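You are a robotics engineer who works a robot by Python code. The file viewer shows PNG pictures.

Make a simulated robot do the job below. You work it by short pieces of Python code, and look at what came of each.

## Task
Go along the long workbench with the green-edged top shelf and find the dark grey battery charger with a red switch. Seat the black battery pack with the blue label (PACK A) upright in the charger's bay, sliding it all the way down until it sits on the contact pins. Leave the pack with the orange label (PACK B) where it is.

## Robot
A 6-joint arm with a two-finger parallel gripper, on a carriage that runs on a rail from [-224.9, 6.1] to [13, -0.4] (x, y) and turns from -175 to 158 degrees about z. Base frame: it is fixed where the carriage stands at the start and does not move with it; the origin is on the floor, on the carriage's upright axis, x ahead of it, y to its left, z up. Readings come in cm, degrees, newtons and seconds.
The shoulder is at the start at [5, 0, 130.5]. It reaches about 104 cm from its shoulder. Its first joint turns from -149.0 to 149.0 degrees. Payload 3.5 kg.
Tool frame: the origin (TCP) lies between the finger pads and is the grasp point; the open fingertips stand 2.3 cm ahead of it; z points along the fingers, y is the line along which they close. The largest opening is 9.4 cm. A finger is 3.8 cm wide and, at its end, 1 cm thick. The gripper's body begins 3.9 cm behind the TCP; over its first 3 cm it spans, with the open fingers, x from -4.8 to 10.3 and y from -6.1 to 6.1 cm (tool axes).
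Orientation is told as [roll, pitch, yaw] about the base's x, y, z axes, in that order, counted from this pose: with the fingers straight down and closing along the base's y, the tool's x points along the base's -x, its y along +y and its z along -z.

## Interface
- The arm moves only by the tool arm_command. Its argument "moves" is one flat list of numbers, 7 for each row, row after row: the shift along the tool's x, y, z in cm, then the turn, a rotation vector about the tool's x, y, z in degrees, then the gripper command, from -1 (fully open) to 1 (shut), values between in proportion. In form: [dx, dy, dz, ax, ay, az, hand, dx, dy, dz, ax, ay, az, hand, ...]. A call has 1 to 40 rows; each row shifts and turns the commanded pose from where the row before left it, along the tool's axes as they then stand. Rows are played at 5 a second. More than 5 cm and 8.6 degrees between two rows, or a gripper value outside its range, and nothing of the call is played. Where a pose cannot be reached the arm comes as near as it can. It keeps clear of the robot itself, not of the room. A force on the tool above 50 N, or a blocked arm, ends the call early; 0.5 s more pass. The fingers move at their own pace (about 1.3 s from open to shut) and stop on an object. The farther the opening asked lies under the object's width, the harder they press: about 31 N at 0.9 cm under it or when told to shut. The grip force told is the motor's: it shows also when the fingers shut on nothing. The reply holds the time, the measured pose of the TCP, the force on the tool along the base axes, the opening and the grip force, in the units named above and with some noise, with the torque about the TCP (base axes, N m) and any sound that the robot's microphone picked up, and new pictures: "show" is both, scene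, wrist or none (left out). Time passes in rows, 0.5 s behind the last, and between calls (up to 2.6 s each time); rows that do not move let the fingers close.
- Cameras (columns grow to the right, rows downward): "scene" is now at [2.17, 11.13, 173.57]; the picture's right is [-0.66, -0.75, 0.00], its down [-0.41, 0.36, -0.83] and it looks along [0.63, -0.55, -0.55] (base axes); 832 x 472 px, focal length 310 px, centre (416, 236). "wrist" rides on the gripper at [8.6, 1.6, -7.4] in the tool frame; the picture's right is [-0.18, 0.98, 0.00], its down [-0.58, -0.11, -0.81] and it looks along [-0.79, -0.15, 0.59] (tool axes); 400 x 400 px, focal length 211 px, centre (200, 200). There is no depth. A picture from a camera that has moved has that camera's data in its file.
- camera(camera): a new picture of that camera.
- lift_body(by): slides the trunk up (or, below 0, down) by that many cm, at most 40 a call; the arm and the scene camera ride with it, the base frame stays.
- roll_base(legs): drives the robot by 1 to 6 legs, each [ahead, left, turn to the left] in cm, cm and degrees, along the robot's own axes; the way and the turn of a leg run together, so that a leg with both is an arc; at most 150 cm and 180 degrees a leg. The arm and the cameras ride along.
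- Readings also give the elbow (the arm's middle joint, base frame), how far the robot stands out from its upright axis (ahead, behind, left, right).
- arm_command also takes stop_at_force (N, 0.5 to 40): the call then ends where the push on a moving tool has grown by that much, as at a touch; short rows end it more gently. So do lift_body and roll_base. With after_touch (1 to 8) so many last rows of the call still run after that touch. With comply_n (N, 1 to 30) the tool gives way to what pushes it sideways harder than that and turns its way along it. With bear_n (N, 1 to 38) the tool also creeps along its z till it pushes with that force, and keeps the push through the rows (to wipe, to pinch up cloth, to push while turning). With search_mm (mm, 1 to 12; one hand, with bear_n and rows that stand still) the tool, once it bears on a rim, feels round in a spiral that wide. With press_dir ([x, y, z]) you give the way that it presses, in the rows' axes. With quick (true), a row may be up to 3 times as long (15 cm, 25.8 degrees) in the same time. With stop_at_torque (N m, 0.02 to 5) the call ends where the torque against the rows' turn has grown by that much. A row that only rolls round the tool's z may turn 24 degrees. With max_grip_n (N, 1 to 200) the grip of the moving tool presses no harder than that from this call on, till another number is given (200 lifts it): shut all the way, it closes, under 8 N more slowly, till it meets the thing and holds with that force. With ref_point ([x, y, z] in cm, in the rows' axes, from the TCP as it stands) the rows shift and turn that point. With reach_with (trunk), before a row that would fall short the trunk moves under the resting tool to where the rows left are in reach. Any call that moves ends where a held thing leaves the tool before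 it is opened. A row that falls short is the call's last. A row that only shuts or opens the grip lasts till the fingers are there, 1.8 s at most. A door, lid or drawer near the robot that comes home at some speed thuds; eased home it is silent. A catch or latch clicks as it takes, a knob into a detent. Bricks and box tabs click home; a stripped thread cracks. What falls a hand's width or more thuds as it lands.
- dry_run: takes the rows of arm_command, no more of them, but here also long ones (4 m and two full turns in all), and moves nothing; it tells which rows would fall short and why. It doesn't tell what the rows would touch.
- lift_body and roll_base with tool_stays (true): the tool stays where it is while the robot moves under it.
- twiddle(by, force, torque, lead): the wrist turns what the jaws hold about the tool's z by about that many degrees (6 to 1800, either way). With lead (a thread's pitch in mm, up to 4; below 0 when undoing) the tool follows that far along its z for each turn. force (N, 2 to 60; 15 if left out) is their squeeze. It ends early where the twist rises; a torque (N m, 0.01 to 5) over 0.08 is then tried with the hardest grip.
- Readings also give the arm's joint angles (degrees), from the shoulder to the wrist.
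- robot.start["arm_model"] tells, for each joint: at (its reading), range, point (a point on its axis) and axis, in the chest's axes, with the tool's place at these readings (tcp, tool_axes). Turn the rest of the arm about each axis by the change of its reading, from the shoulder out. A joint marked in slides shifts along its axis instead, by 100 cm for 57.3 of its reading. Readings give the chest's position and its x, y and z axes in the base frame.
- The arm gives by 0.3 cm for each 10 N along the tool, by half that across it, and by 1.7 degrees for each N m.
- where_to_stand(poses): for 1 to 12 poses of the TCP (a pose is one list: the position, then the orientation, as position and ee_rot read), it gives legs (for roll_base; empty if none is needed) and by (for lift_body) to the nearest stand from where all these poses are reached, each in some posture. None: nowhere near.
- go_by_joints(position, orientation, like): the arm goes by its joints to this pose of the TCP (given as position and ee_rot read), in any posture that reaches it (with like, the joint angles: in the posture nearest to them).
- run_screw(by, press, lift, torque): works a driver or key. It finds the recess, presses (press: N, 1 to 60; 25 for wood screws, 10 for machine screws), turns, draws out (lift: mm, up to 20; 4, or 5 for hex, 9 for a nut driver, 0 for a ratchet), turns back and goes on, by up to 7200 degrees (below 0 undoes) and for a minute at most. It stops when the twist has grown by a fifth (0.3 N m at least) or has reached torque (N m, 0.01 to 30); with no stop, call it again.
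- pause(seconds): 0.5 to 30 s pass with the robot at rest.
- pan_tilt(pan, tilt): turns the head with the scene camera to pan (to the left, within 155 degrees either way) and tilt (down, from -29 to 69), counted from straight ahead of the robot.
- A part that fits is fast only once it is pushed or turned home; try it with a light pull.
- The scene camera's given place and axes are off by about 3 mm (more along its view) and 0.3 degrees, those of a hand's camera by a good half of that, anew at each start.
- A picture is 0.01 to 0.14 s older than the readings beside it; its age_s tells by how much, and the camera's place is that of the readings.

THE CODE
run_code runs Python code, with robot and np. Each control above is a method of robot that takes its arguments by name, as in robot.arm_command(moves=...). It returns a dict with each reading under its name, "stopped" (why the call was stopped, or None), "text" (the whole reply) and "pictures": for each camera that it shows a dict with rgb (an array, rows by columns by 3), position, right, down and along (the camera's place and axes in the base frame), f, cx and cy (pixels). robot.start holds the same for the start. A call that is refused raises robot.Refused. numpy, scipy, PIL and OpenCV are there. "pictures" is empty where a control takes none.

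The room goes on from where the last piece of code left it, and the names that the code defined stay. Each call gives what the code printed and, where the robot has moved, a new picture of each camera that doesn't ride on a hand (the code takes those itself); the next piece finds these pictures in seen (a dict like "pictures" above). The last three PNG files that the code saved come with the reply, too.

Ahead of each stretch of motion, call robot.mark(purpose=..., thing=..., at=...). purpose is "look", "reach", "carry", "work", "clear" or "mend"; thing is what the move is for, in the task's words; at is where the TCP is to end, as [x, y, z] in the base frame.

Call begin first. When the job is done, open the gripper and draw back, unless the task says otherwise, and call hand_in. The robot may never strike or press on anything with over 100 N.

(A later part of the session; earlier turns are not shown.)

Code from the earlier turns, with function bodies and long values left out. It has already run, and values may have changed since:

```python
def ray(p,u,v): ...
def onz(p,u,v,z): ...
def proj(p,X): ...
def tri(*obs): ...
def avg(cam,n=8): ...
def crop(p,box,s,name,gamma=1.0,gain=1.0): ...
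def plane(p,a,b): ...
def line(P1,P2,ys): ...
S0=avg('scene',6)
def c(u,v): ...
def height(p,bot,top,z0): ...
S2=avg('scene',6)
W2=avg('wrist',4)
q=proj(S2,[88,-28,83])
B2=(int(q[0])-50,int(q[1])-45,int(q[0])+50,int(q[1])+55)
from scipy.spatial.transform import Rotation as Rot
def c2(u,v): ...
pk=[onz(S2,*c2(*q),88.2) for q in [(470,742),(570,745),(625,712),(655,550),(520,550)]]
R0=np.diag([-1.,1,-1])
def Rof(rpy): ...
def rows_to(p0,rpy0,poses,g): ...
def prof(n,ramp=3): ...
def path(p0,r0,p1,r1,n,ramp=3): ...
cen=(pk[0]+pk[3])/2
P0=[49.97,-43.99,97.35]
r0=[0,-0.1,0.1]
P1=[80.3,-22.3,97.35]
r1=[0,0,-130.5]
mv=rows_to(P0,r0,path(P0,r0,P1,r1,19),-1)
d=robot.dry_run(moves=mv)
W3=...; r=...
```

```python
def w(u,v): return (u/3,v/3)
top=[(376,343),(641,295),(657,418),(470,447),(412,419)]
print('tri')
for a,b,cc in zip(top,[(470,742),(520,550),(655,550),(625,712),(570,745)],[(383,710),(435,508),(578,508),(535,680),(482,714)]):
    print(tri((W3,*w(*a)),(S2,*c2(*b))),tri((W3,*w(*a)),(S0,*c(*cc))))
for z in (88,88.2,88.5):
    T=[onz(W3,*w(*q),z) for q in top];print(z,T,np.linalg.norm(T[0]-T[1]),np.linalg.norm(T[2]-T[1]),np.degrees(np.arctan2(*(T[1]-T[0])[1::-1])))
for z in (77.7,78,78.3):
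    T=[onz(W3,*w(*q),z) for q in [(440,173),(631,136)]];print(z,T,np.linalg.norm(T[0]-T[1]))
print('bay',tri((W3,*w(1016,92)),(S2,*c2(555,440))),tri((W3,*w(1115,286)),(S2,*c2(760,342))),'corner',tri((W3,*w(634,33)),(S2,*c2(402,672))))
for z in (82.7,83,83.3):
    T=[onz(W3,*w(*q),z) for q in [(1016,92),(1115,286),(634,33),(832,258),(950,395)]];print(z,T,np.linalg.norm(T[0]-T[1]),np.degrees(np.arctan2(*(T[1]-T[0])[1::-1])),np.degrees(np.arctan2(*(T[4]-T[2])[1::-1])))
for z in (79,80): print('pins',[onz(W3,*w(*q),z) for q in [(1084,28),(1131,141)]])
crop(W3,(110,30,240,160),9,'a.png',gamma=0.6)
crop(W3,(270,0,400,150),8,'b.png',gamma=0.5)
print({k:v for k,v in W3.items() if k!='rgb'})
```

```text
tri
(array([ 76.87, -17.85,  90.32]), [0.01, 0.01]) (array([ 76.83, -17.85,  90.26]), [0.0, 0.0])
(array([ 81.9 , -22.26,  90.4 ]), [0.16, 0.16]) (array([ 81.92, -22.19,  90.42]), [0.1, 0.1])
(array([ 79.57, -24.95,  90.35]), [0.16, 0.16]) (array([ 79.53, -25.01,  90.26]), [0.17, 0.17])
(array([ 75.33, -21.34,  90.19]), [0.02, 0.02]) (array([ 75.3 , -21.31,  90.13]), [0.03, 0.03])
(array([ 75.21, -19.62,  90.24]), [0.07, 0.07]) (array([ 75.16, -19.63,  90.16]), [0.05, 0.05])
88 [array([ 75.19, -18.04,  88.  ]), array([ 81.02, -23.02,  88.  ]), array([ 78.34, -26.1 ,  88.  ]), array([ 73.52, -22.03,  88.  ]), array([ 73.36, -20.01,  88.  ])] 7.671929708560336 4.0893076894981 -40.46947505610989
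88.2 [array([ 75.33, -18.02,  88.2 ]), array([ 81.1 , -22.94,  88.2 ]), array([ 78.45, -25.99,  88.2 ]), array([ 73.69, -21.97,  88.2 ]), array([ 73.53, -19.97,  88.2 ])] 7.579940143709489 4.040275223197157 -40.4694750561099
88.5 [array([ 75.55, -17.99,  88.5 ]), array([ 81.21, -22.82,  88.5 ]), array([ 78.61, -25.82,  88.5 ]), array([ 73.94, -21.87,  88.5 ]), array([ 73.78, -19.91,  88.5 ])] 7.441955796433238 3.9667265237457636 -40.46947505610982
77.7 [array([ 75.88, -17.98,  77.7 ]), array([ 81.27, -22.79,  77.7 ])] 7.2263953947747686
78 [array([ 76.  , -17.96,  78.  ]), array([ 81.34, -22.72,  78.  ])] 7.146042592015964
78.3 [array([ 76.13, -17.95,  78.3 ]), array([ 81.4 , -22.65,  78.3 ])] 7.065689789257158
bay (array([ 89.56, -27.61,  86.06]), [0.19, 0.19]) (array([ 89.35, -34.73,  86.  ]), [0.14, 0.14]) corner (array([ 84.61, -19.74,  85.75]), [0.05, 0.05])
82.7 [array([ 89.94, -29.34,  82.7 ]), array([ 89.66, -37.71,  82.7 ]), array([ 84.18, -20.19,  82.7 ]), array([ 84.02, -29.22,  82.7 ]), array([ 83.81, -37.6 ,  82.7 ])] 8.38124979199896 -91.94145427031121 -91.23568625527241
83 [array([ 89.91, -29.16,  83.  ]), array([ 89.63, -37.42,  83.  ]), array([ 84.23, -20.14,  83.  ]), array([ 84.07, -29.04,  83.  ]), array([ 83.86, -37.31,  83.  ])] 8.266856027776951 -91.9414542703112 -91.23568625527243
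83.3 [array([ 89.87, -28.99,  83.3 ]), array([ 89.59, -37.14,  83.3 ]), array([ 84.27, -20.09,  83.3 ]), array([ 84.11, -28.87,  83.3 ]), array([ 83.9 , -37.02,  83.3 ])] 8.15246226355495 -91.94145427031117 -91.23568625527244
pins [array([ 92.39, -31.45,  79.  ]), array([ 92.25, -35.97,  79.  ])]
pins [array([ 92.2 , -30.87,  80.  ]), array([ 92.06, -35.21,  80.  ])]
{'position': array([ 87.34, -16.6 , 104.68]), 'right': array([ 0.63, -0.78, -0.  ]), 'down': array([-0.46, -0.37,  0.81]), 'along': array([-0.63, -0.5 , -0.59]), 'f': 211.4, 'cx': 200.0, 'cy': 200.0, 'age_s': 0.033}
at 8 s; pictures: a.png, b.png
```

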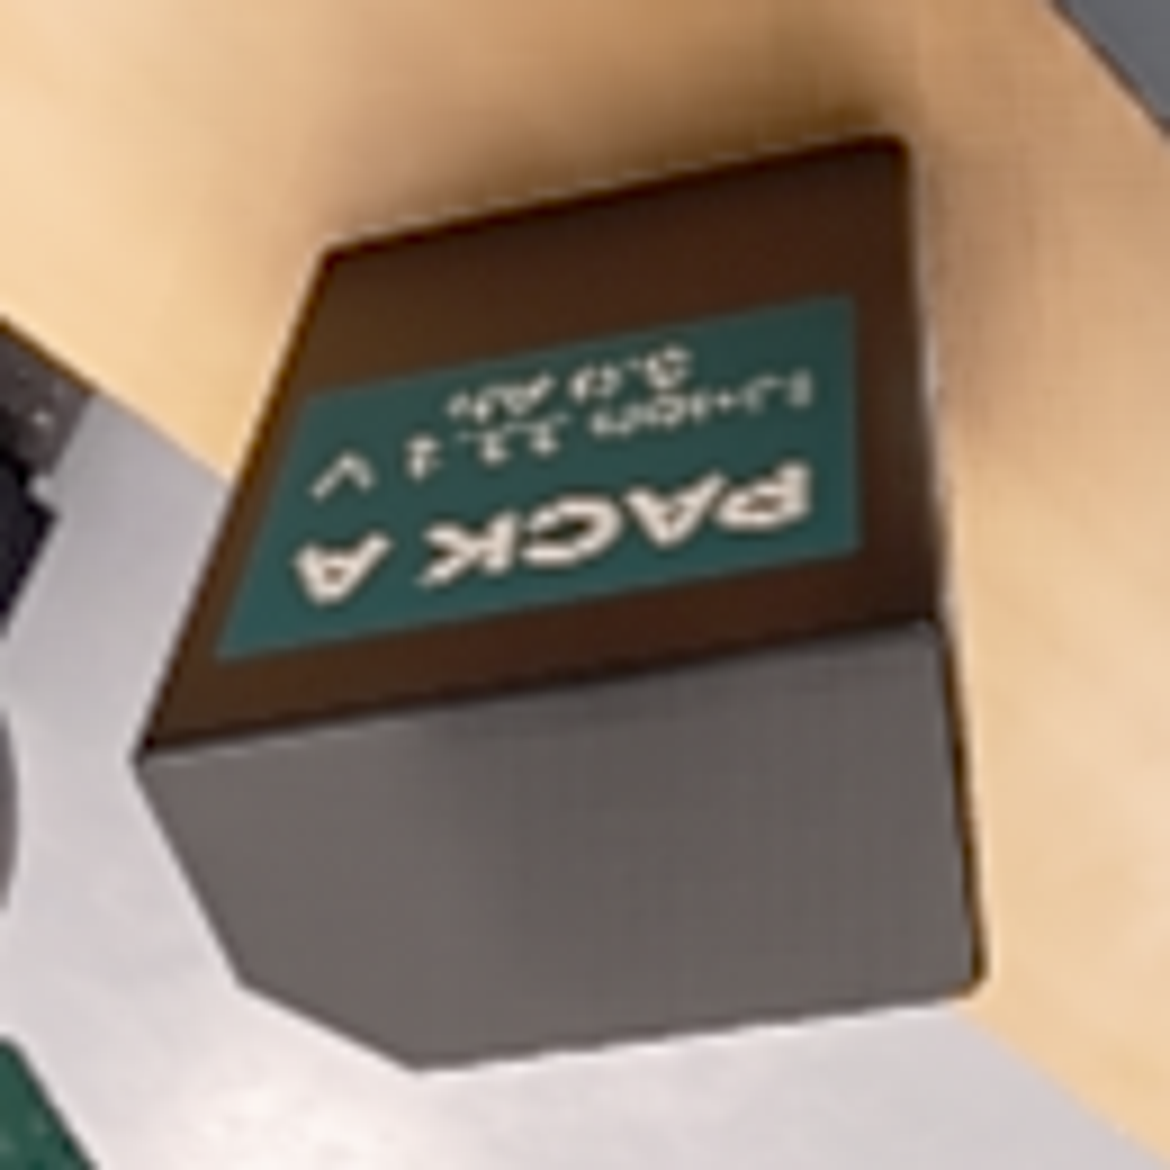

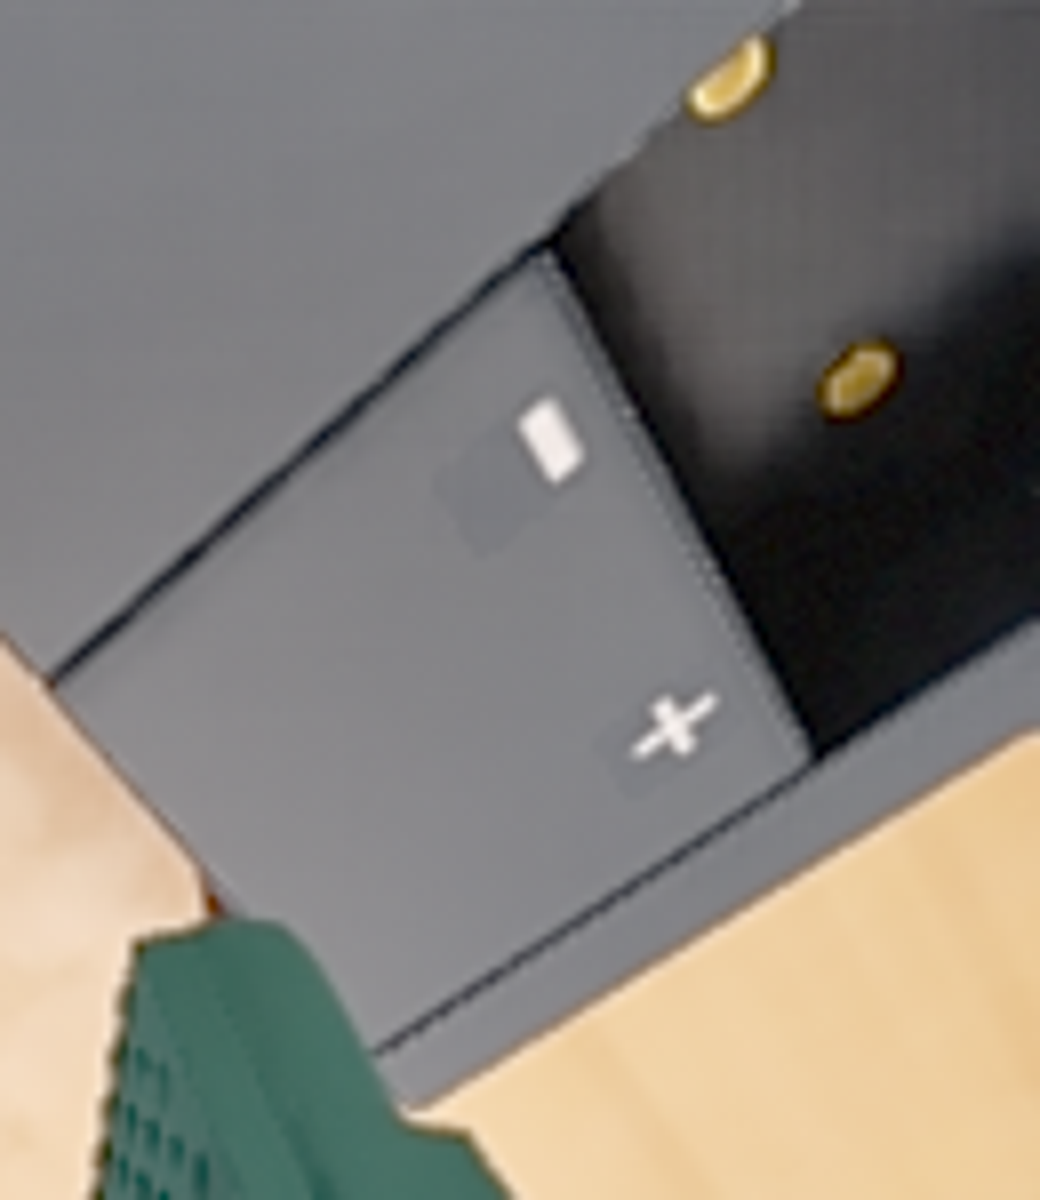

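```python
def w9(u,v): return (110+u/9,30+v/9)
topW3=[w9(*q) for q in [(133,757),(944,612),(990,990),(415,1073),(242,982)]]
T=[onz(W3,*q,90.3) for q in topW3];print(T)
cen=(T[0]+T[2])/2;print(cen,np.linalg.norm(T[0]-T[1]),np.linalg.norm(T[2]-T[1]),np.degrees(np.arctan2(*(T[1]-T[0])[1::-1])),np.degrees(np.arctan2(*(T[2]-T[3])[1::-1])))
def state(n=1):
    rs=[robot.camera(camera='wrist') for i in range(n)]
    return rs[-1]
robot.mark(purpose='reach',thing='black battery pack with the blue label (PACK A)',at=[round(float(cen[0]),1),round(float(cen[1]),1),88.5])
P0=[80.33,-22.40,97.3];r0=[-0.05,-0.2,-130.55]
P1=[cen[0],cen[1],97.3];r1=[0,0,-130.5]
mv=rows_to(P0,r0,path(P0,r0,P1,r1,2),-1)
r=robot.arm_command(moves=mv);print(r['text'])
W4=avg('wrist',6)
crop(W4,(0,0,400,260),3,'a.png',gamma=0.6)
ok=np.linalg.norm(np.array(r['position'][:2])-cen[:2])<0.3
if ok:
    r=robot.lift_body(by=-8.8);print(r['text'])
    W5=avg('wrist',6)
    crop(W5,(0,0,400,260),3,'b.png',gamma=0.6)
```

```text
[array([ 76.85, -17.8 ,  90.3 ]), array([ 81.97, -22.18,  90.3 ]), array([ 79.58, -24.9 ,  90.3 ]), array([ 75.38, -21.26,  90.3 ]), array([ 75.32, -19.49,  90.3 ])]
[ 78.22 -21.35  90.3 ] 6.732878418360404 3.6157814519574014 -40.60928819959299 -40.87613682576303
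clock: 8.9
position: [78.35, -21.37, 97.27]
ee_rot: [-0.1, -0.2, -130.6]
force: [0.4, 0.8, 0.1]
ft_torque: [-0.02, 0.02, 0.01]
grip_width: 9.39
grip_force: 0.1
joint angles: [18.9, 0.0, 7.1, 7.1, -0.1, -90.2, 111.7]
elbow: [68.68, -18.14, 114.57]
joints allow a turn about the tool's z of: [60.0, -280.0]
trunk travel left (down, up): [-67.0, 30.0]
robot x, y, heading: [11.98, -0.48, -0.2]
stands out: [76.0, 258.3, 23.3, 26.5]
chest position: [12.05, -0.18, 114.52]
chest axes: [[1.0, 0.0009, -0.0001], [-0.0009, 1.0, 0.0], [0.0001, 0.0, 1.0]]
head pan, tilt: [-41.4, 33.5]
clock: 10.4
position: [78.31, -21.4, 88.51]
ee_rot: [-0.1, -0.3, -130.6]
force: [0.3, 0.8, 0.3]
ft_torque: [0.03, 0.02, 0.02]
grip_width: 9.39
grip_force: 0.1
joint angles: [18.9, 0.0, 7.1, 7.1, -0.1, -90.2, 111.7]
elbow: [68.91, -18.28, 105.82]
trunk travel left (down, up): [-58.2, 38.8]
robot x, y, heading: [11.98, -0.48, -0.1]
stands out: [76.0, 258.3, 23.3, 26.5]
chest position: [12.04, -0.31, 105.82]
chest axes: [[1.0, 0.0009, 0.0001], [-0.0009, 1.0, 0.0], [-0.0001, 0.0, 1.0]]
head pan, tilt: [-41.4, 33.5]
at 10 s; pictures: scene, a.png, b.png
```

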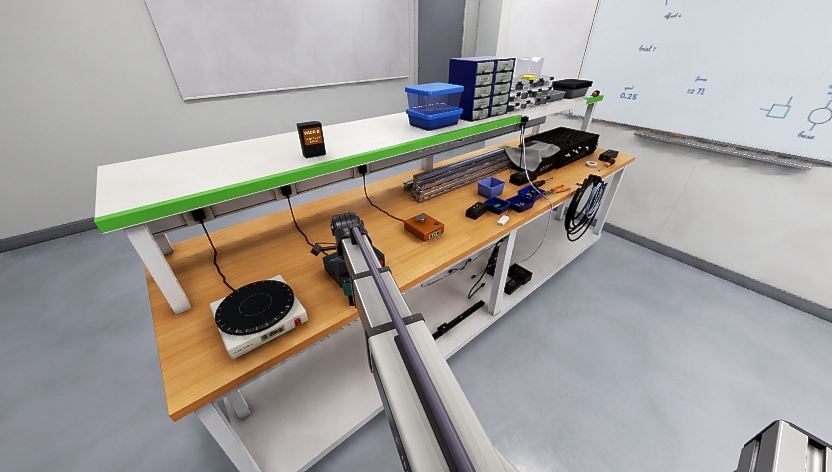

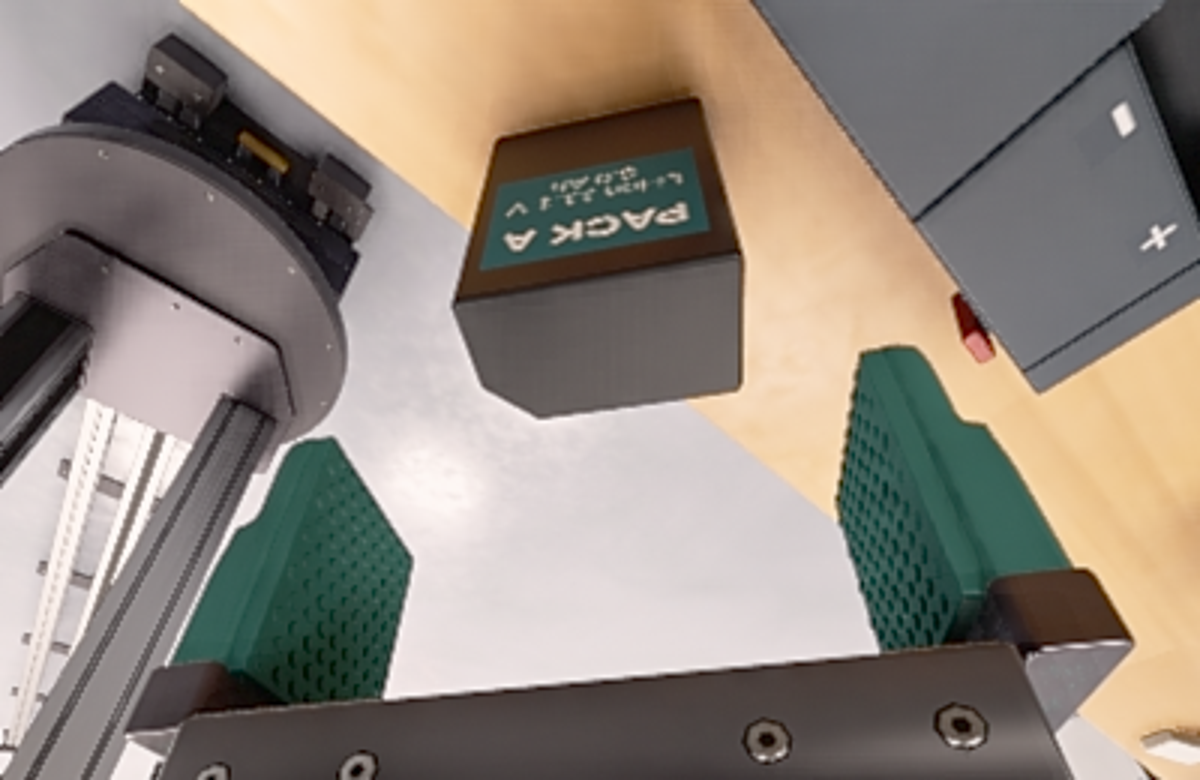

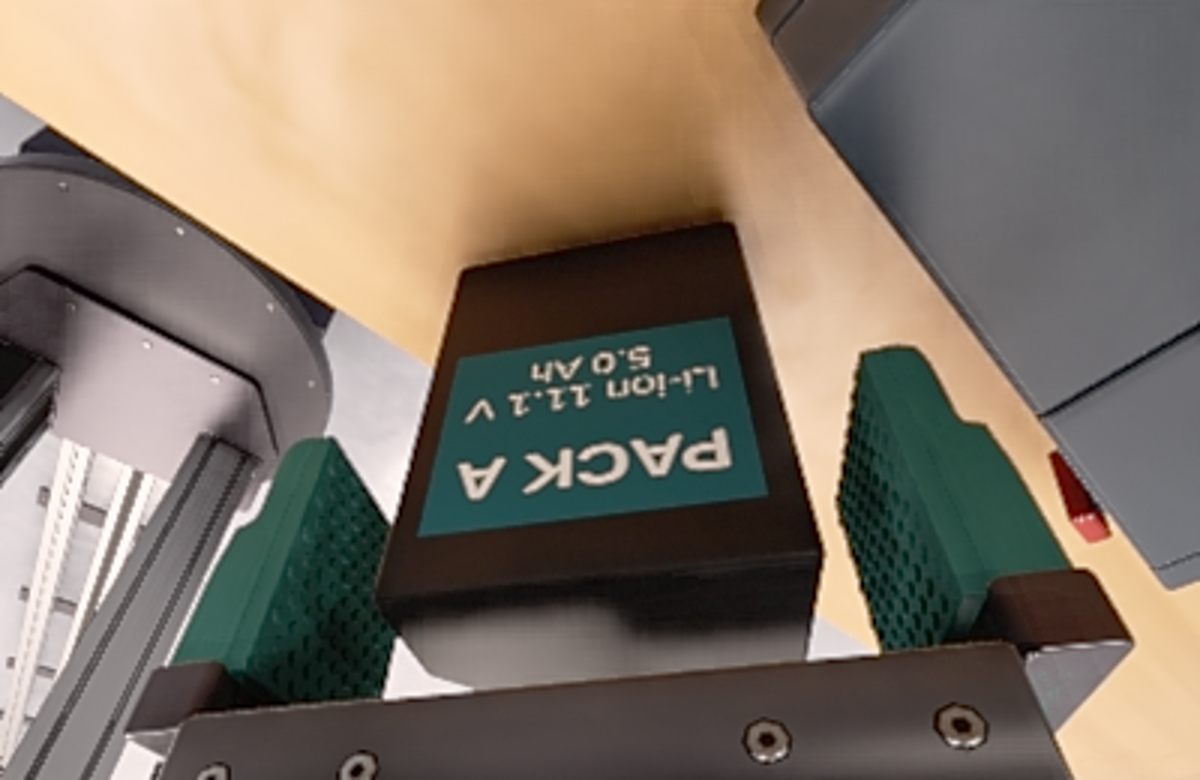

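```python
pts={
'topL':[(377,343),(453,303),(375,602)],
'topR':[(644,294),(743,251),(824,549)],
'botL':[(439,173),(497,139),(461,270)],
'botR':[(632,135),(698,97),(734,221)],
'labTL':[(402,310),(479,271),(418,537)],
'labTR':[(616,273),(710,230),(768,495)],
'labBL':[(433,222),(498,184),(457,357)],
'labBR':[(614,188),(692,148),(729,317)],
'seam':[(831,257),(916,220),(1040,416)],
'chgFL':[(634,33),None,(808,108)],
'chgFR':[(964,416),(1038,394),(1169,589)],
'bayFL':[(1016,92),(1130,39),None],
'plus':[(1063,272),(1159,237),None]}
for k,v in pts.items():
    print(k,tri(*[(p,*w(*q)) for p,q in zip((W3,W4,W5),v) if q]))
for p in (W3,W4,W5): print(p['position'])
```

```text
topL (array([ 76.7 , -17.96,  90.08]), [0.08, 0.07, 0.02])
topR (array([ 81.82, -22.4 ,  90.02]), [0.11, 0.12, 0.01])
botL (array([ 76.84, -17.93,  80.09]), [0.1, 0.12, 0.02])
botR (array([ 81.76, -22.39,  79.83]), [0.08, 0.09, 0.02])
labTL (array([ 77.16, -18.22,  88.91]), [0.12, 0.1, 0.04])
labTR (array([ 81.4 , -21.92,  88.94]), [0.11, 0.12, 0.03])
labBL (array([ 77.16, -18.2 ,  83.89]), [0.09, 0.1, 0.02])
labBR (array([ 81.41, -21.9 ,  84.06]), [0.11, 0.13, 0.03])
seam (array([ 84.35, -27.88,  85.13]), [0.1, 0.1, 0.03])
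chgFL (array([ 84.55, -19.75,  85.39]), [0.02, 0.02])
chgFR (array([ 84.07, -36.59,  85.29]), [0.12, 0.14, 0.03])
bayFL (array([ 89.56, -27.77,  85.6 ]), [0.11, 0.11])
plus (array([ 88.48, -33.18,  85.84]), [0.12, 0.12])
[ 87.34 -16.6  104.68]
[ 85.14 -15.73 104.71]
[ 85.14 -15.7   95.85]
at 10 s; pictures: none, as the robot has not moved
```

```python
r=robot.arm_command(moves=[0,0,0,0,0,0,1]);print(r['text'])
W6=avg('wrist',6);G6=r
crop(W6,(0,0,400,260),3,'a.png',gamma=0.6)
if 6.2<r['grip_width']<7.0 and r['grip_force']>15:
    robot.mark(purpose='carry',thing='black battery pack with the blue label (PACK A)',at=[91.5,-31.3,91.0])
    r=robot.lift_body(by=7.0);print(r['text'])
    W7=avg('wrist',6);G7=r
    crop(W7,(0,0,400,260),3,'b.png',gamma=0.6)
```

```text
clock: 11.7
position: [78.32, -21.39, 88.48]
ee_rot: [-0.2, 0.2, -130.5]
force: [1.4, -0.2, 0.5]
mean force: [0.32, 0.02, 0.26]
ft_torque: [0.01, -0.02, 0.0]
grip_width: 6.99
grip_force: 31.2
joint angles: [19.0, 0.0, 7.1, 7.1, 0.2, -90.1, 111.6]
elbow: [68.78, -17.98, 105.82]
joints allow a turn about the tool's z of: [60.0, -280.0]
trunk travel left (down, up): [-58.2, 38.8]
robot x, y, heading: [11.98, -0.48, -0.2]
stands out: [75.9, 258.3, 23.3, 26.2]
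chest position: [12.05, -0.31, 105.79]
chest axes: [[1.0, 0.0009, 0.0], [-0.0009, 1.0, 0.0], [0.0, 0.0, 1.0]]
head pan, tilt: [-41.4, 33.5]
clock: 13.1
position: [78.25, -21.46, 95.6]
ee_rot: [-0.2, 0.2, -130.5]
force: [-0.1, 0.5, -3.8]
ft_torque: [-0.01, -0.01, 0.0]
grip_width: 6.99
grip_force: 30.4
joint angles: [19.1, 0.0, 7.1, 7.1, 0.2, -90.1, 111.5]
elbow: [68.88, -18.32, 112.85]
trunk travel left (down, up): [-65.2, 31.8]
robot x, y, heading: [11.98, -0.48, -0.1]
stands out: [75.9, 258.3, 23.3, 26.3]
chest position: [12.13, -0.38, 112.84]
chest axes: [[1.0, 0.0009, -0.0003], [-0.0009, 1.0, 0.0], [0.0003, 0.0, 1.0]]
head pan, tilt: [-41.4, 33.5]
at 13 s; pictures: scene, a.png, b.png
```

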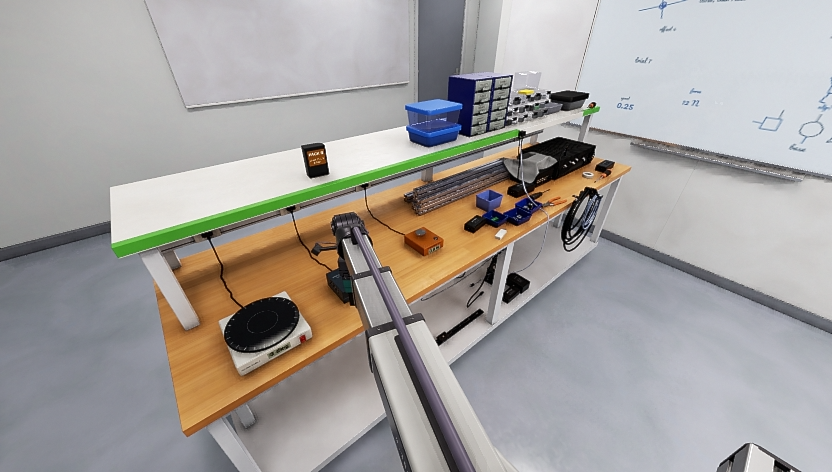

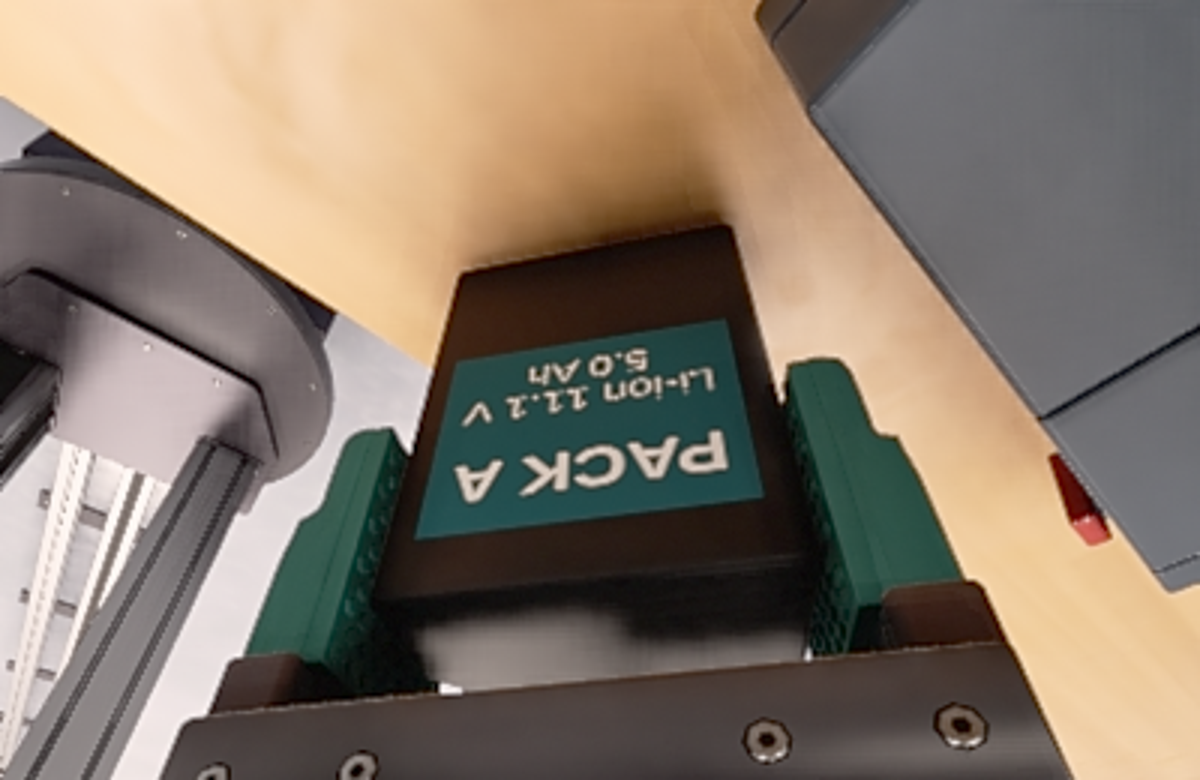

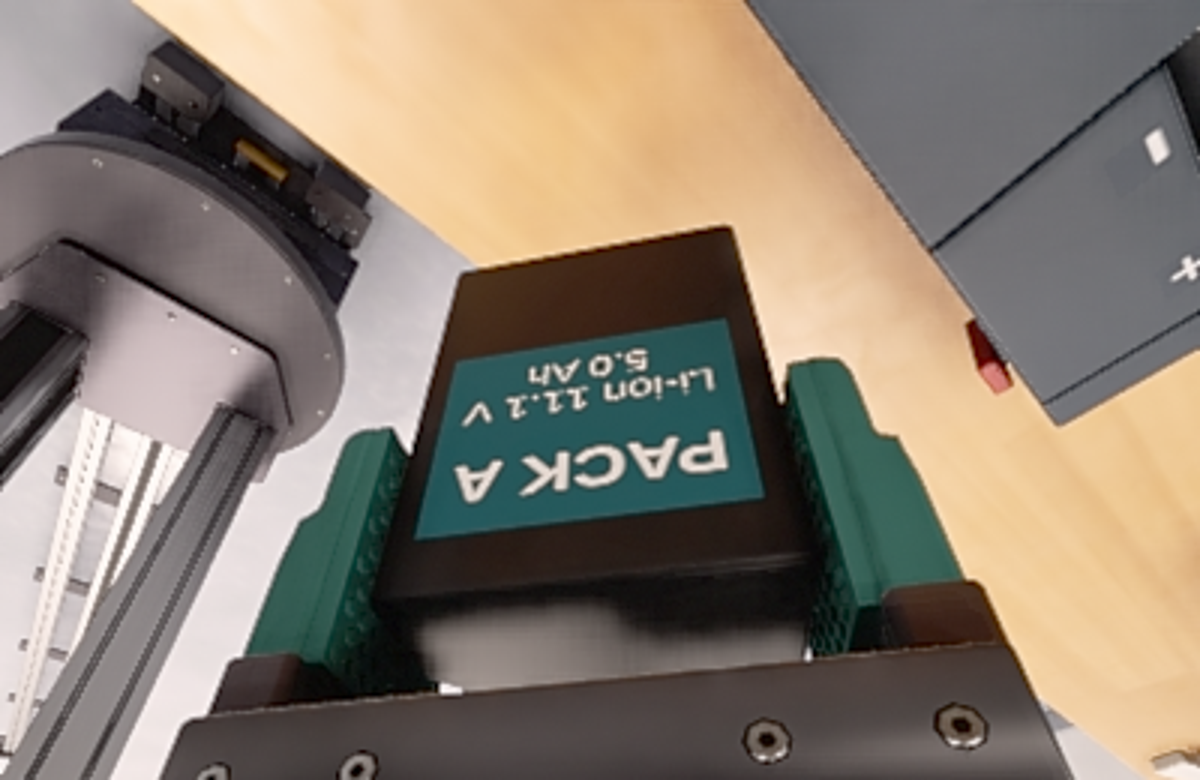

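```python
S7=seen['scene']
print('shelf corner',tri((S0,144.5,277),(S2,116.5,251),(S7,112,243.5)))
B=[onz(W3,*w(*q),85.4) for q in [(1016,92),(1115,286)]];print(B)
P0=[78.27,-21.43,95.53];r0=[-0.1,0.1,-130.5]
P1=[91.3,-31.6,95.53];r1=[0,0,-1.4]
mv=rows_to(P0,r0,path(P0,r0,P1,r1,20),1)
d=robot.dry_run(moves=mv);print(d['text'])
if 'every row' in d['text']:
    r=robot.arm_command(moves=mv);print(r['text']);G8=r
    W8=avg('wrist',8)
    crop(W8,(0,0,400,260),3,'a.png',gamma=0.6)
    crop(W8,(130,30,270,130),10,'b.png',gamma=0.5)
```

```text
shelf corner (array([103.54,  24.66, 115.14]), [0.11, 0.2, 0.21])
[array([ 89.62, -27.77,  85.4 ]), array([ 89.37, -35.12,  85.4 ])]
every row is in reach
clock: 18.2
position: [91.24, -31.43, 95.52]
ee_rot: [0.0, -0.1, -1.5]
force: [0.4, 0.4, -3.1]
ft_torque: [0.02, 0.05, 0.0]
grip_width: 6.99
grip_force: 30.8
joint angles: [22.8, 0.0, 11.6, 11.6, 0.0, -89.8, -21.3]
elbow: [81.65, -27.52, 112.95]
joints allow a turn about the tool's z of: [190.0, -150.0]
trunk travel left (down, up): [-65.2, 31.8]
robot x, y, heading: [11.98, -0.48, -0.1]
stands out: [84.0, 258.3, 23.3, 36.1]
chest position: [12.11, -0.36, 112.9]
chest axes: [[1.0, 0.0009, -0.0002], [-0.0009, 1.0, 0.0001], [0.0002, -0.0001, 1.0]]
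head pan, tilt: [-41.4, 33.5]
at 18 s; pictures: scene, a.png, b.png
```

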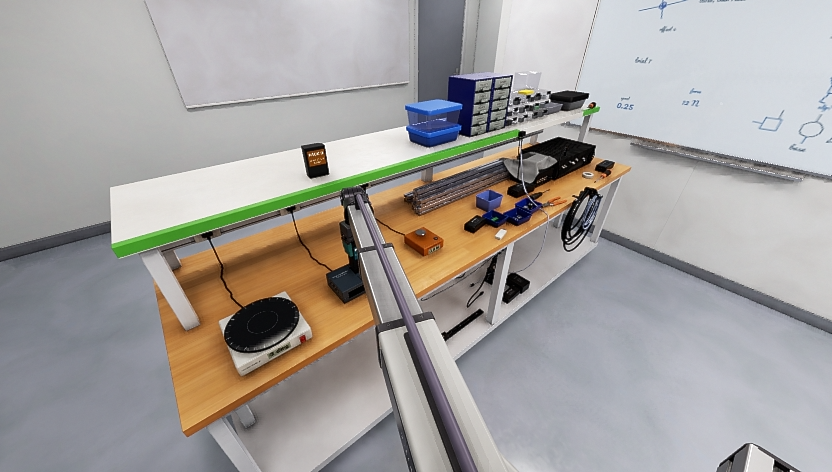

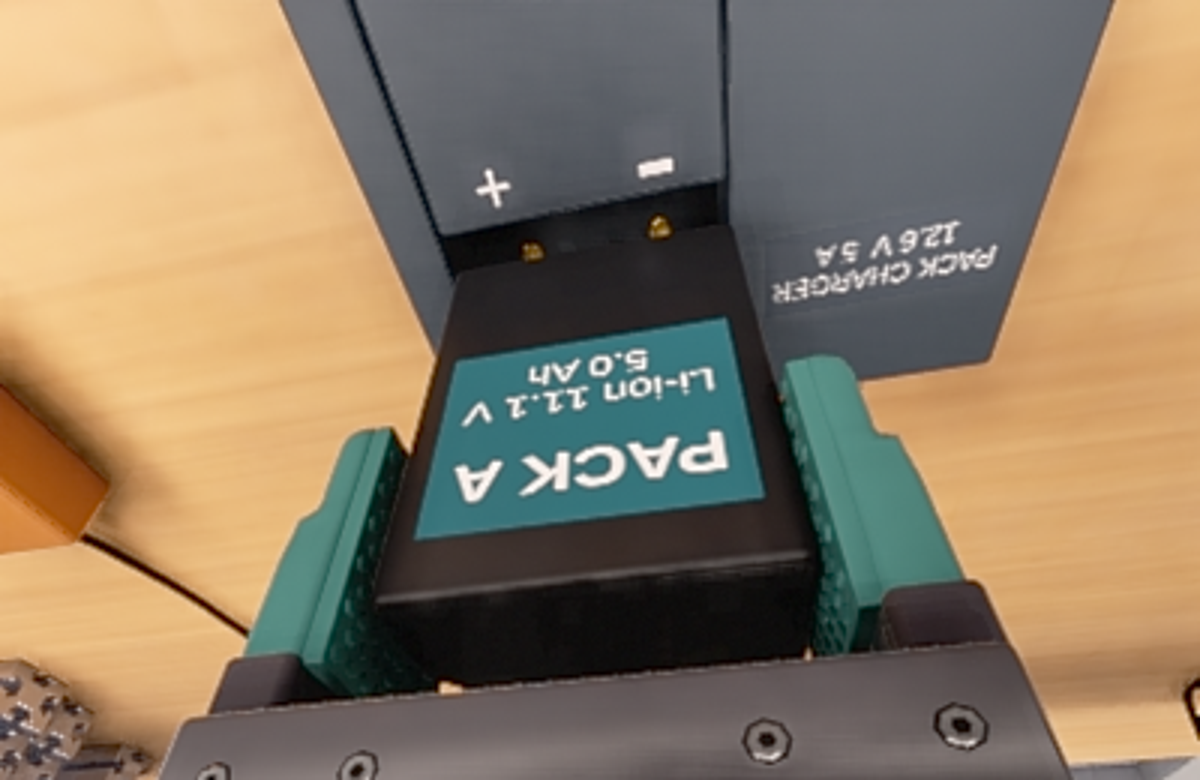

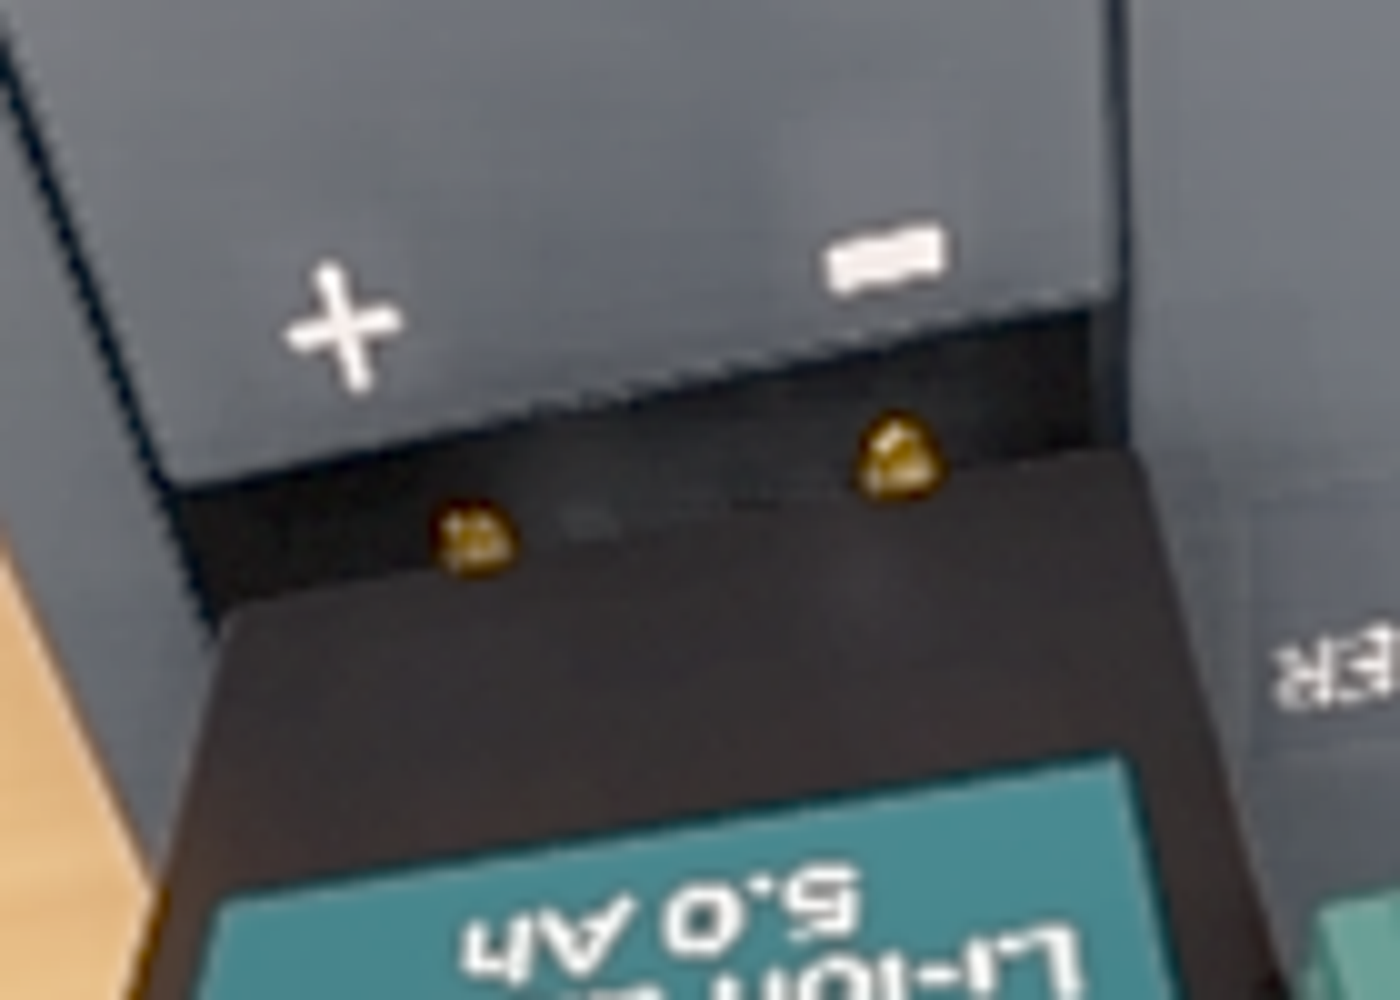

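```python
def w10(u,v): return (130+u/10,30+v/10)
def w8(u,v): return (270+u/8,v/8)
print('plus',tri((W3,*w8(675,727)),(W4,*w(1159,237)),(W8,*w10(344,327))))
print('minus',tri((W3,*w8(551,440)),(W4,*w(1123,119)),(W7,*w(1157,146)),(W8,*w10(886,260))))
print('bayL',tri((W3,*w8(545,243)),(W4,*w(1130,39)),(W8,*w10(1120,297))))
print('bayR',tri((W3,*w8(818,760)),(W8,*w10(172,492))))
print('pin',tri((W3,*w8(860,380)),(W8,*w10(475,535))),tri((W3,*w8(730,80)),(W8,*w10(898,455))))
for z in (85.2,85.4,85.6):
    L=onz(W8,*w10(1120,297),z);R=onz(W8,*w10(172,492),z)
    print(z,L,R,(L+R)/2,np.linalg.norm(L-R),np.degrees(np.arctan2(*(R-L)[1::-1])))
    for a,b in [((350,0),(452,275)),((722,0),(727,215)),((280,0),(430,345)),((1113,0),(990,358))]:
        A=onz(W8,*w(*a),z);B=onz(W8,*w(*b),z);print('   ',A,B,np.degrees(np.arctan2(*(B-A)[1::-1])))
for z in (86.8,87.0,87.2):
    L=onz(W8,*w(733,223),z);R=onz(W8,*w(459,272),z)
    print('pack',z,L,R,(L+R)/2,np.linalg.norm(L-R),np.degrees(np.arctan2(*(R-L)[1::-1])))
for z in (96.8,97,97.2):
    L=onz(W8,*w(818,553),z);R=onz(W8,*w(373,603),z)
    print('packtop',z,L,R,(L+R)/2,np.linalg.norm(L-R),np.degrees(np.arctan2(*(R-L)[1::-1])))
print(W8['position'])
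crop(W7,(130,30,270,130),10,'a.png',gamma=0.5)
```

```text
plus (array([ 88.53, -33.46,  85.56]), [0.12, 0.1, 0.05])
minus (array([ 88.89, -29.47,  85.52]), [0.12, 0.1, 0.13, 0.12])
bayL (array([ 89.58, -27.83,  85.49]), [0.14, 0.13, 0.04])
bayR (array([ 89.47, -35.27,  85.28]), [0.04, 0.04])
pin (array([ 91.66, -33.64,  82.21]), [0.01, 0.01]) (array([ 91.75, -29.6 ,  82.29]), [0.02, 0.02])
85.2 [ 89.74 -27.81  85.2 ] [ 89.54 -35.32  85.2 ] [ 89.64 -31.57  85.2 ] 7.510830130245682 -91.46400495306123
    [ 84.75 -35.27  85.2 ] [ 90.54 -35.44  85.2 ] -1.7418652817858624
    [ 86.38 -27.72  85.2 ] [ 90.58 -27.83  85.2 ] -1.5790421595781199
    [ 84.45 -36.69  85.2 ] [ 92.41 -36.95  85.2 ] -1.8886305805274637
    [ 88.08 -19.79  85.2 ] [ 96.49 -20.01  85.2 ] -1.5147083404489523
85.4 [ 89.66 -27.83  85.4 ] [ 89.47 -35.26  85.4 ] [ 89.56 -31.54  85.4 ] 7.426533495787253 -91.46400495306129
    [ 84.73 -35.2   85.4 ] [ 90.45 -35.38  85.4 ] -1.7418652817858629
    [ 86.34 -27.74  85.4 ] [ 90.49 -27.85  85.4 ] -1.57904215957815
    [ 84.43 -36.61  85.4 ] [ 92.3  -36.87  85.4 ] -1.8886305805274355
    [ 88.02 -19.9   85.4 ] [ 96.34 -20.12  85.4 ] -1.5147083404489676
85.6 [ 89.58 -27.85  85.6 ] [ 89.39 -35.19  85.6 ] [ 89.48 -31.52  85.6 ] 7.342236861328831 -91.46400495306125
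    [ 84.71 -35.14  85.6 ] [ 90.36 -35.31  85.6 ] -1.7418652817858629
    [ 86.3  -27.76  85.6 ] [ 90.4  -27.87  85.6 ] -1.5790421595781314
    [ 84.41 -36.53  85.6 ] [ 92.19 -36.78  85.6 ] -1.888630580527459
    [ 87.96 -20.01  85.6 ] [ 96.18 -20.23  85.6 ] -1.5147083404489832
pack 86.8 [ 90.08 -27.85  86.8 ] [ 89.79 -34.7   86.8 ] [ 89.94 -31.28  86.8 ] 6.860191522174537 -92.35792832901582
pack 87.0 [ 89.98 -27.87  87.  ] [ 89.71 -34.64  87.  ] [ 89.85 -31.25  87.  ] 6.775602230902345 -92.3579283290158
pack 87.2 [ 89.89 -27.89  87.2 ] [ 89.62 -34.57  87.2 ] [ 89.76 -31.23  87.2 ] 6.691012939630155 -92.35792832901592
packtop 96.8 [ 90.48 -27.8   96.8 ] [ 90.26 -35.01  96.8 ] [ 90.37 -31.41  96.8 ] 7.211782885448298 -91.74452095627403
packtop 97 [ 90.22 -27.86  97.  ] [ 90.01 -34.84  97.  ] [ 90.12 -31.35  97.  ] 6.979892760514267 -91.744520956274
packtop 97.2 [ 89.97 -27.91  97.2 ] [ 89.77 -34.66  97.2 ] [ 89.87 -31.28  97.2 ] 6.748002635580231 -91.74452095627396
[ 82.64 -29.47 103.02]
at 18 s; pictures: a.png
```

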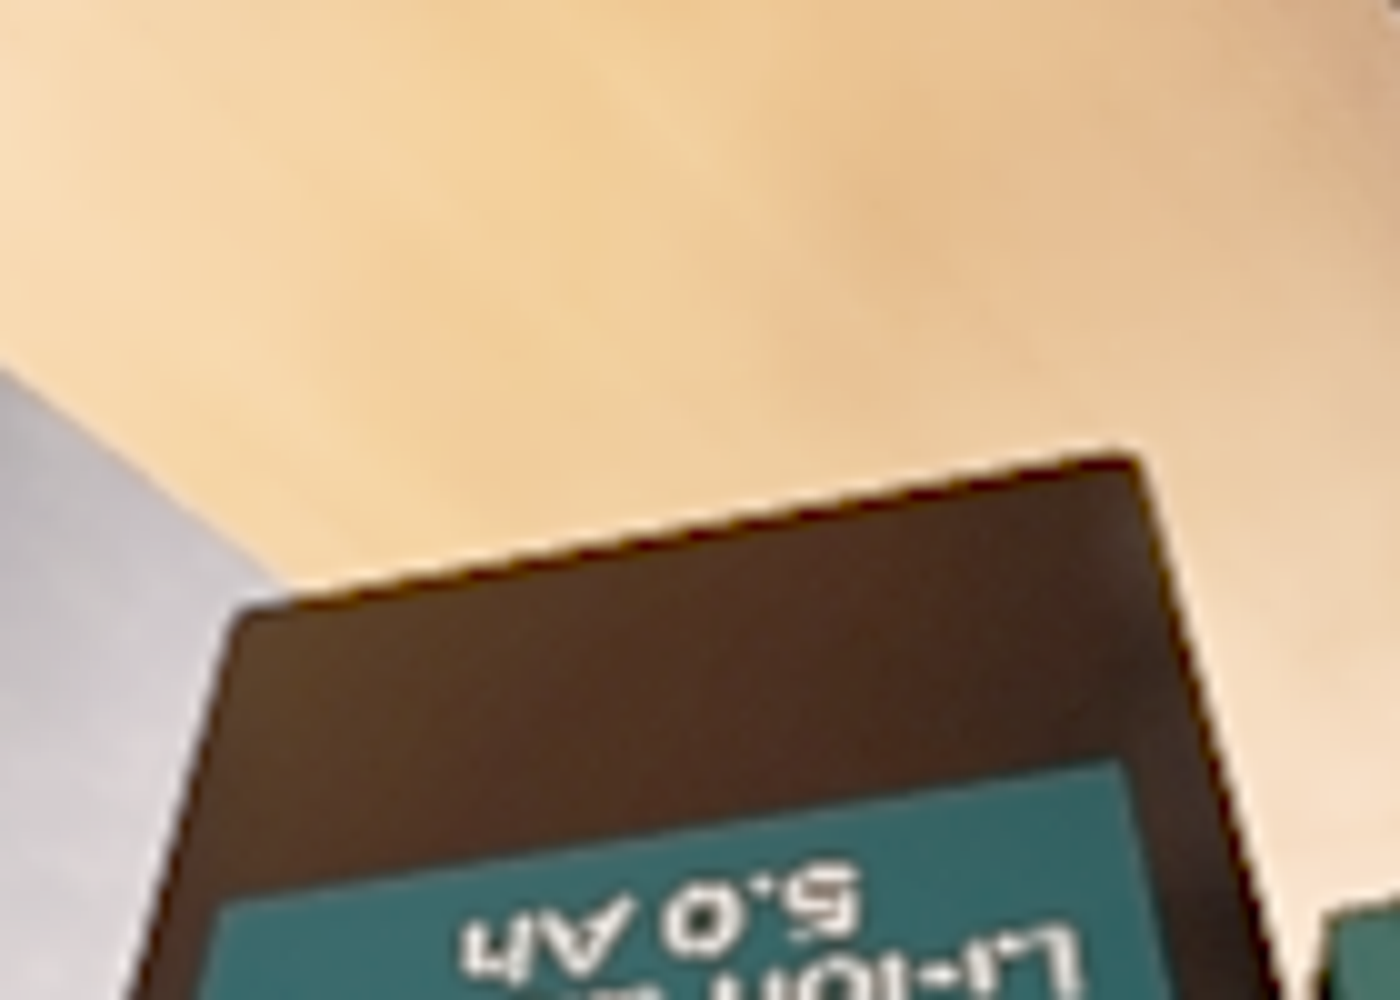

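```python
from scipy.ndimage import map_coordinates
def edge(p,a,b,half=3,n=30):
    g=np.asarray(p['rgb'],float).mean(2);a=np.array(a,float);b=np.array(b,float)
    t=(b-a)/np.linalg.norm(b-a);nn=np.array([-t[1],t[0]]);s=np.linspace(-half,half,61);P=[]
    for k in np.linspace(0,1,n):
        c0=a+(b-a)*k;Q=c0[None]+s[:,None]*nn
        v=map_coordinates(g,[Q[:,1]-.5,Q[:,0]-.5],order=3);d=np.abs(np.gradient(v));i=d.argmax()
        m=(np.abs(s-s[i])<0.8);P.append(c0+nn*(d[m]@s[m])/d[m].sum())
    P=np.array(P);m=P.mean(0);u=np.linalg.svd(P-m)[2][0];u*=np.sign(u@t)
    return m+u*((a-m)@u),m+u*((b-m)@u),float(np.std((P-m)@[-u[1],u[0]]))
def inter(e1,e2):
    A=np.array([e1[1]-e1[0],-(e2[1]-e2[0])]).T;k=np.linalg.solve(A,e2[0]-e1[0]);return e1[0]+k[0]*(e1[1]-e1[0])
eb=edge(W7,w10(320,592),w10(1080,455));eL=edge(W7,w10(1150,490),w10(1270,950));eR=edge(W7,w10(222,660),w10(135,970))
print(eb,eL,eR)
cL,cR=inter(eb,eL),inter(eb,eR)
def rep(n,L,R): print(n,L,R,'mid',(L+R)/2,'w',round(np.linalg.norm(L-R),2),'dir',round(np.degrees(np.arctan2(*(R-L)[1::-1])),2))
for z in (86.9,87.1): rep('pack',onz(W8,*cL,z),onz(W8,*cR,z))
el=edge(W8,w10(260,895),w10(1080,762));rep('label bottom',onz(W8,*el[1],91),onz(W8,*el[0],91))
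el=edge(W8,w(430,537),w(750,499));rep('label top',onz(W8,*el[1],96),onz(W8,*el[0],96))
ef=edge(W8,w10(230,480),w10(1060,310));print(ef);rep('bayfront',onz(W8,*ef[1],85.4),onz(W8,*ef[0],85.4))
# vertical side edges of the pack: lateral lean
for nm,e in (('L',eL),('R',eR)):
    out=[]
    for q in e[:2]:
        o,d=ray(W8,*q);nrm=np.array([np.cos(np.radians(-1.6)),np.sin(np.radians(-1.6)),0]);out.append(o+d*((np.array([89.85,-31.25,0])-o)@nrm)/(d@nrm))
    print(nm,out)
```

```text
(array([161.99,  89.16]), array([237.97,  75.35]), 0.10630595324072643) (array([245.28,  78.92]), array([257.73, 124.8 ]), 0.11681603261343125) (array([151.69,  95.86]), array([143.23, 126.93]), 0.08895772358605901)
pack [ 90.02 -27.88  86.9 ] [ 89.76 -34.67  86.9 ] mid [ 89.89 -31.27  86.9 ] w 6.79 dir -92.2
pack [ 89.93 -27.9   87.1 ] [ 89.67 -34.6   87.1 ] mid [ 89.8  -31.25  87.1 ] w 6.71 dir -92.2
label bottom [ 89.92 -28.72  91.  ] [ 89.72 -33.87  91.  ] mid [ 89.82 -31.29  91.  ] w 5.16 dir -92.24
label top [ 89.94 -28.69  96.  ] [ 89.74 -33.89  96.  ] mid [ 89.84 -31.29  96.  ] w 5.2 dir -92.24
(array([152.89,  77.49]), array([235.78,  59.98]), 0.4212091851004809)
bayfront [ 89.58 -28.28  85.4 ] [ 89.44 -34.76  85.4 ] mid [ 89.51 -31.52  85.4 ] w 6.48 dir -91.21
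L [array([ 89.94, -27.9 ,  87.77]), array([ 89.94, -27.88,  93.03])]
R [array([ 89.75, -34.67,  87.65]), array([ 89.75, -34.69,  91.44])]
at 18 s; pictures: none, as the robot has not moved
```

```python
r=robot.arm_command(moves=[0.04,-0.27,0,0,0,-0.55,1]);print(r['text'])
W9=avg('wrist',8)
crop(W9,(130,30,270,130),10,'a.png',gamma=0.5)
def track(pa,pb,q,h=7):
    import cv2
    A=cv2.resize(np.asarray(pa['rgb'],np.float32).mean(2),None,fx=8,fy=8,interpolation=cv2.INTER_CUBIC)
    B=cv2.resize(np.asarray(pb['rgb'],np.float32).mean(2),None,fx=8,fy=8,interpolation=cv2.INTER_CUBIC)
    u,v=int(round(q[0]*8)),int(round(q[1]*8));H=h*8;S=H+96
    m=cv2.matchTemplate(B[v-S:v+S,u-S:u+S],A[v-H:v+H,u-H:u+H],cv2.TM_CCOEFF_NORMED);j,i=np.unravel_index(m.argmax(),m.shape)
    return np.array(q)+np.array([i-96,j-96])/8
pl=track(W8,W9,w10(344,327));mi=track(W8,W9,w10(886,260))
a8=[onz(W8,*w10(344,327),85.4),onz(W8,*w10(886,260),85.4)];a9=[onz(W8,*pl,85.4),onz(W8,*mi,85.4)]
rep('before',a8[1],a8[0]);rep('after',a9[1],a9[0])
```

```text
clock: 19.0
position: [91.23, -31.86, 95.78]
ee_rot: [0.0, -0.1, -1.0]
force: [0.1, -0.1, -3.1]
ft_torque: [0.02, 0.04, 0.0]
grip_width: 6.99
grip_force: 31.1
joint angles: [23.0, 0.0, 11.6, 11.6, 0.0, -89.9, -22.0]
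elbow: [81.94, -28.01, 113.01]
joints allow a turn about the tool's z of: [190.0, -150.0]
trunk travel left (down, up): [-65.2, 31.8]
robot x, y, heading: [11.98, -0.48, -0.1]
stands out: [84.0, 258.3, 23.3, 36.4]
chest position: [12.12, -0.36, 112.9]
chest axes: [[1.0, 0.0009, -0.0003], [-0.0009, 1.0, 0.0001], [0.0003, -0.0001, 1.0]]
head pan, tilt: [-41.4, 33.5]
before [ 89.05 -29.49  85.4 ] [ 88.64 -33.52  85.4 ] mid [ 88.85 -31.5   85.4 ] w 4.05 dir -95.89
after [ 89.09 -29.18  85.4 ] [ 88.65 -33.2   85.4 ] mid [ 88.87 -31.19  85.4 ] w 4.04 dir -96.37
at 19 s; pictures: scene, a.png
```

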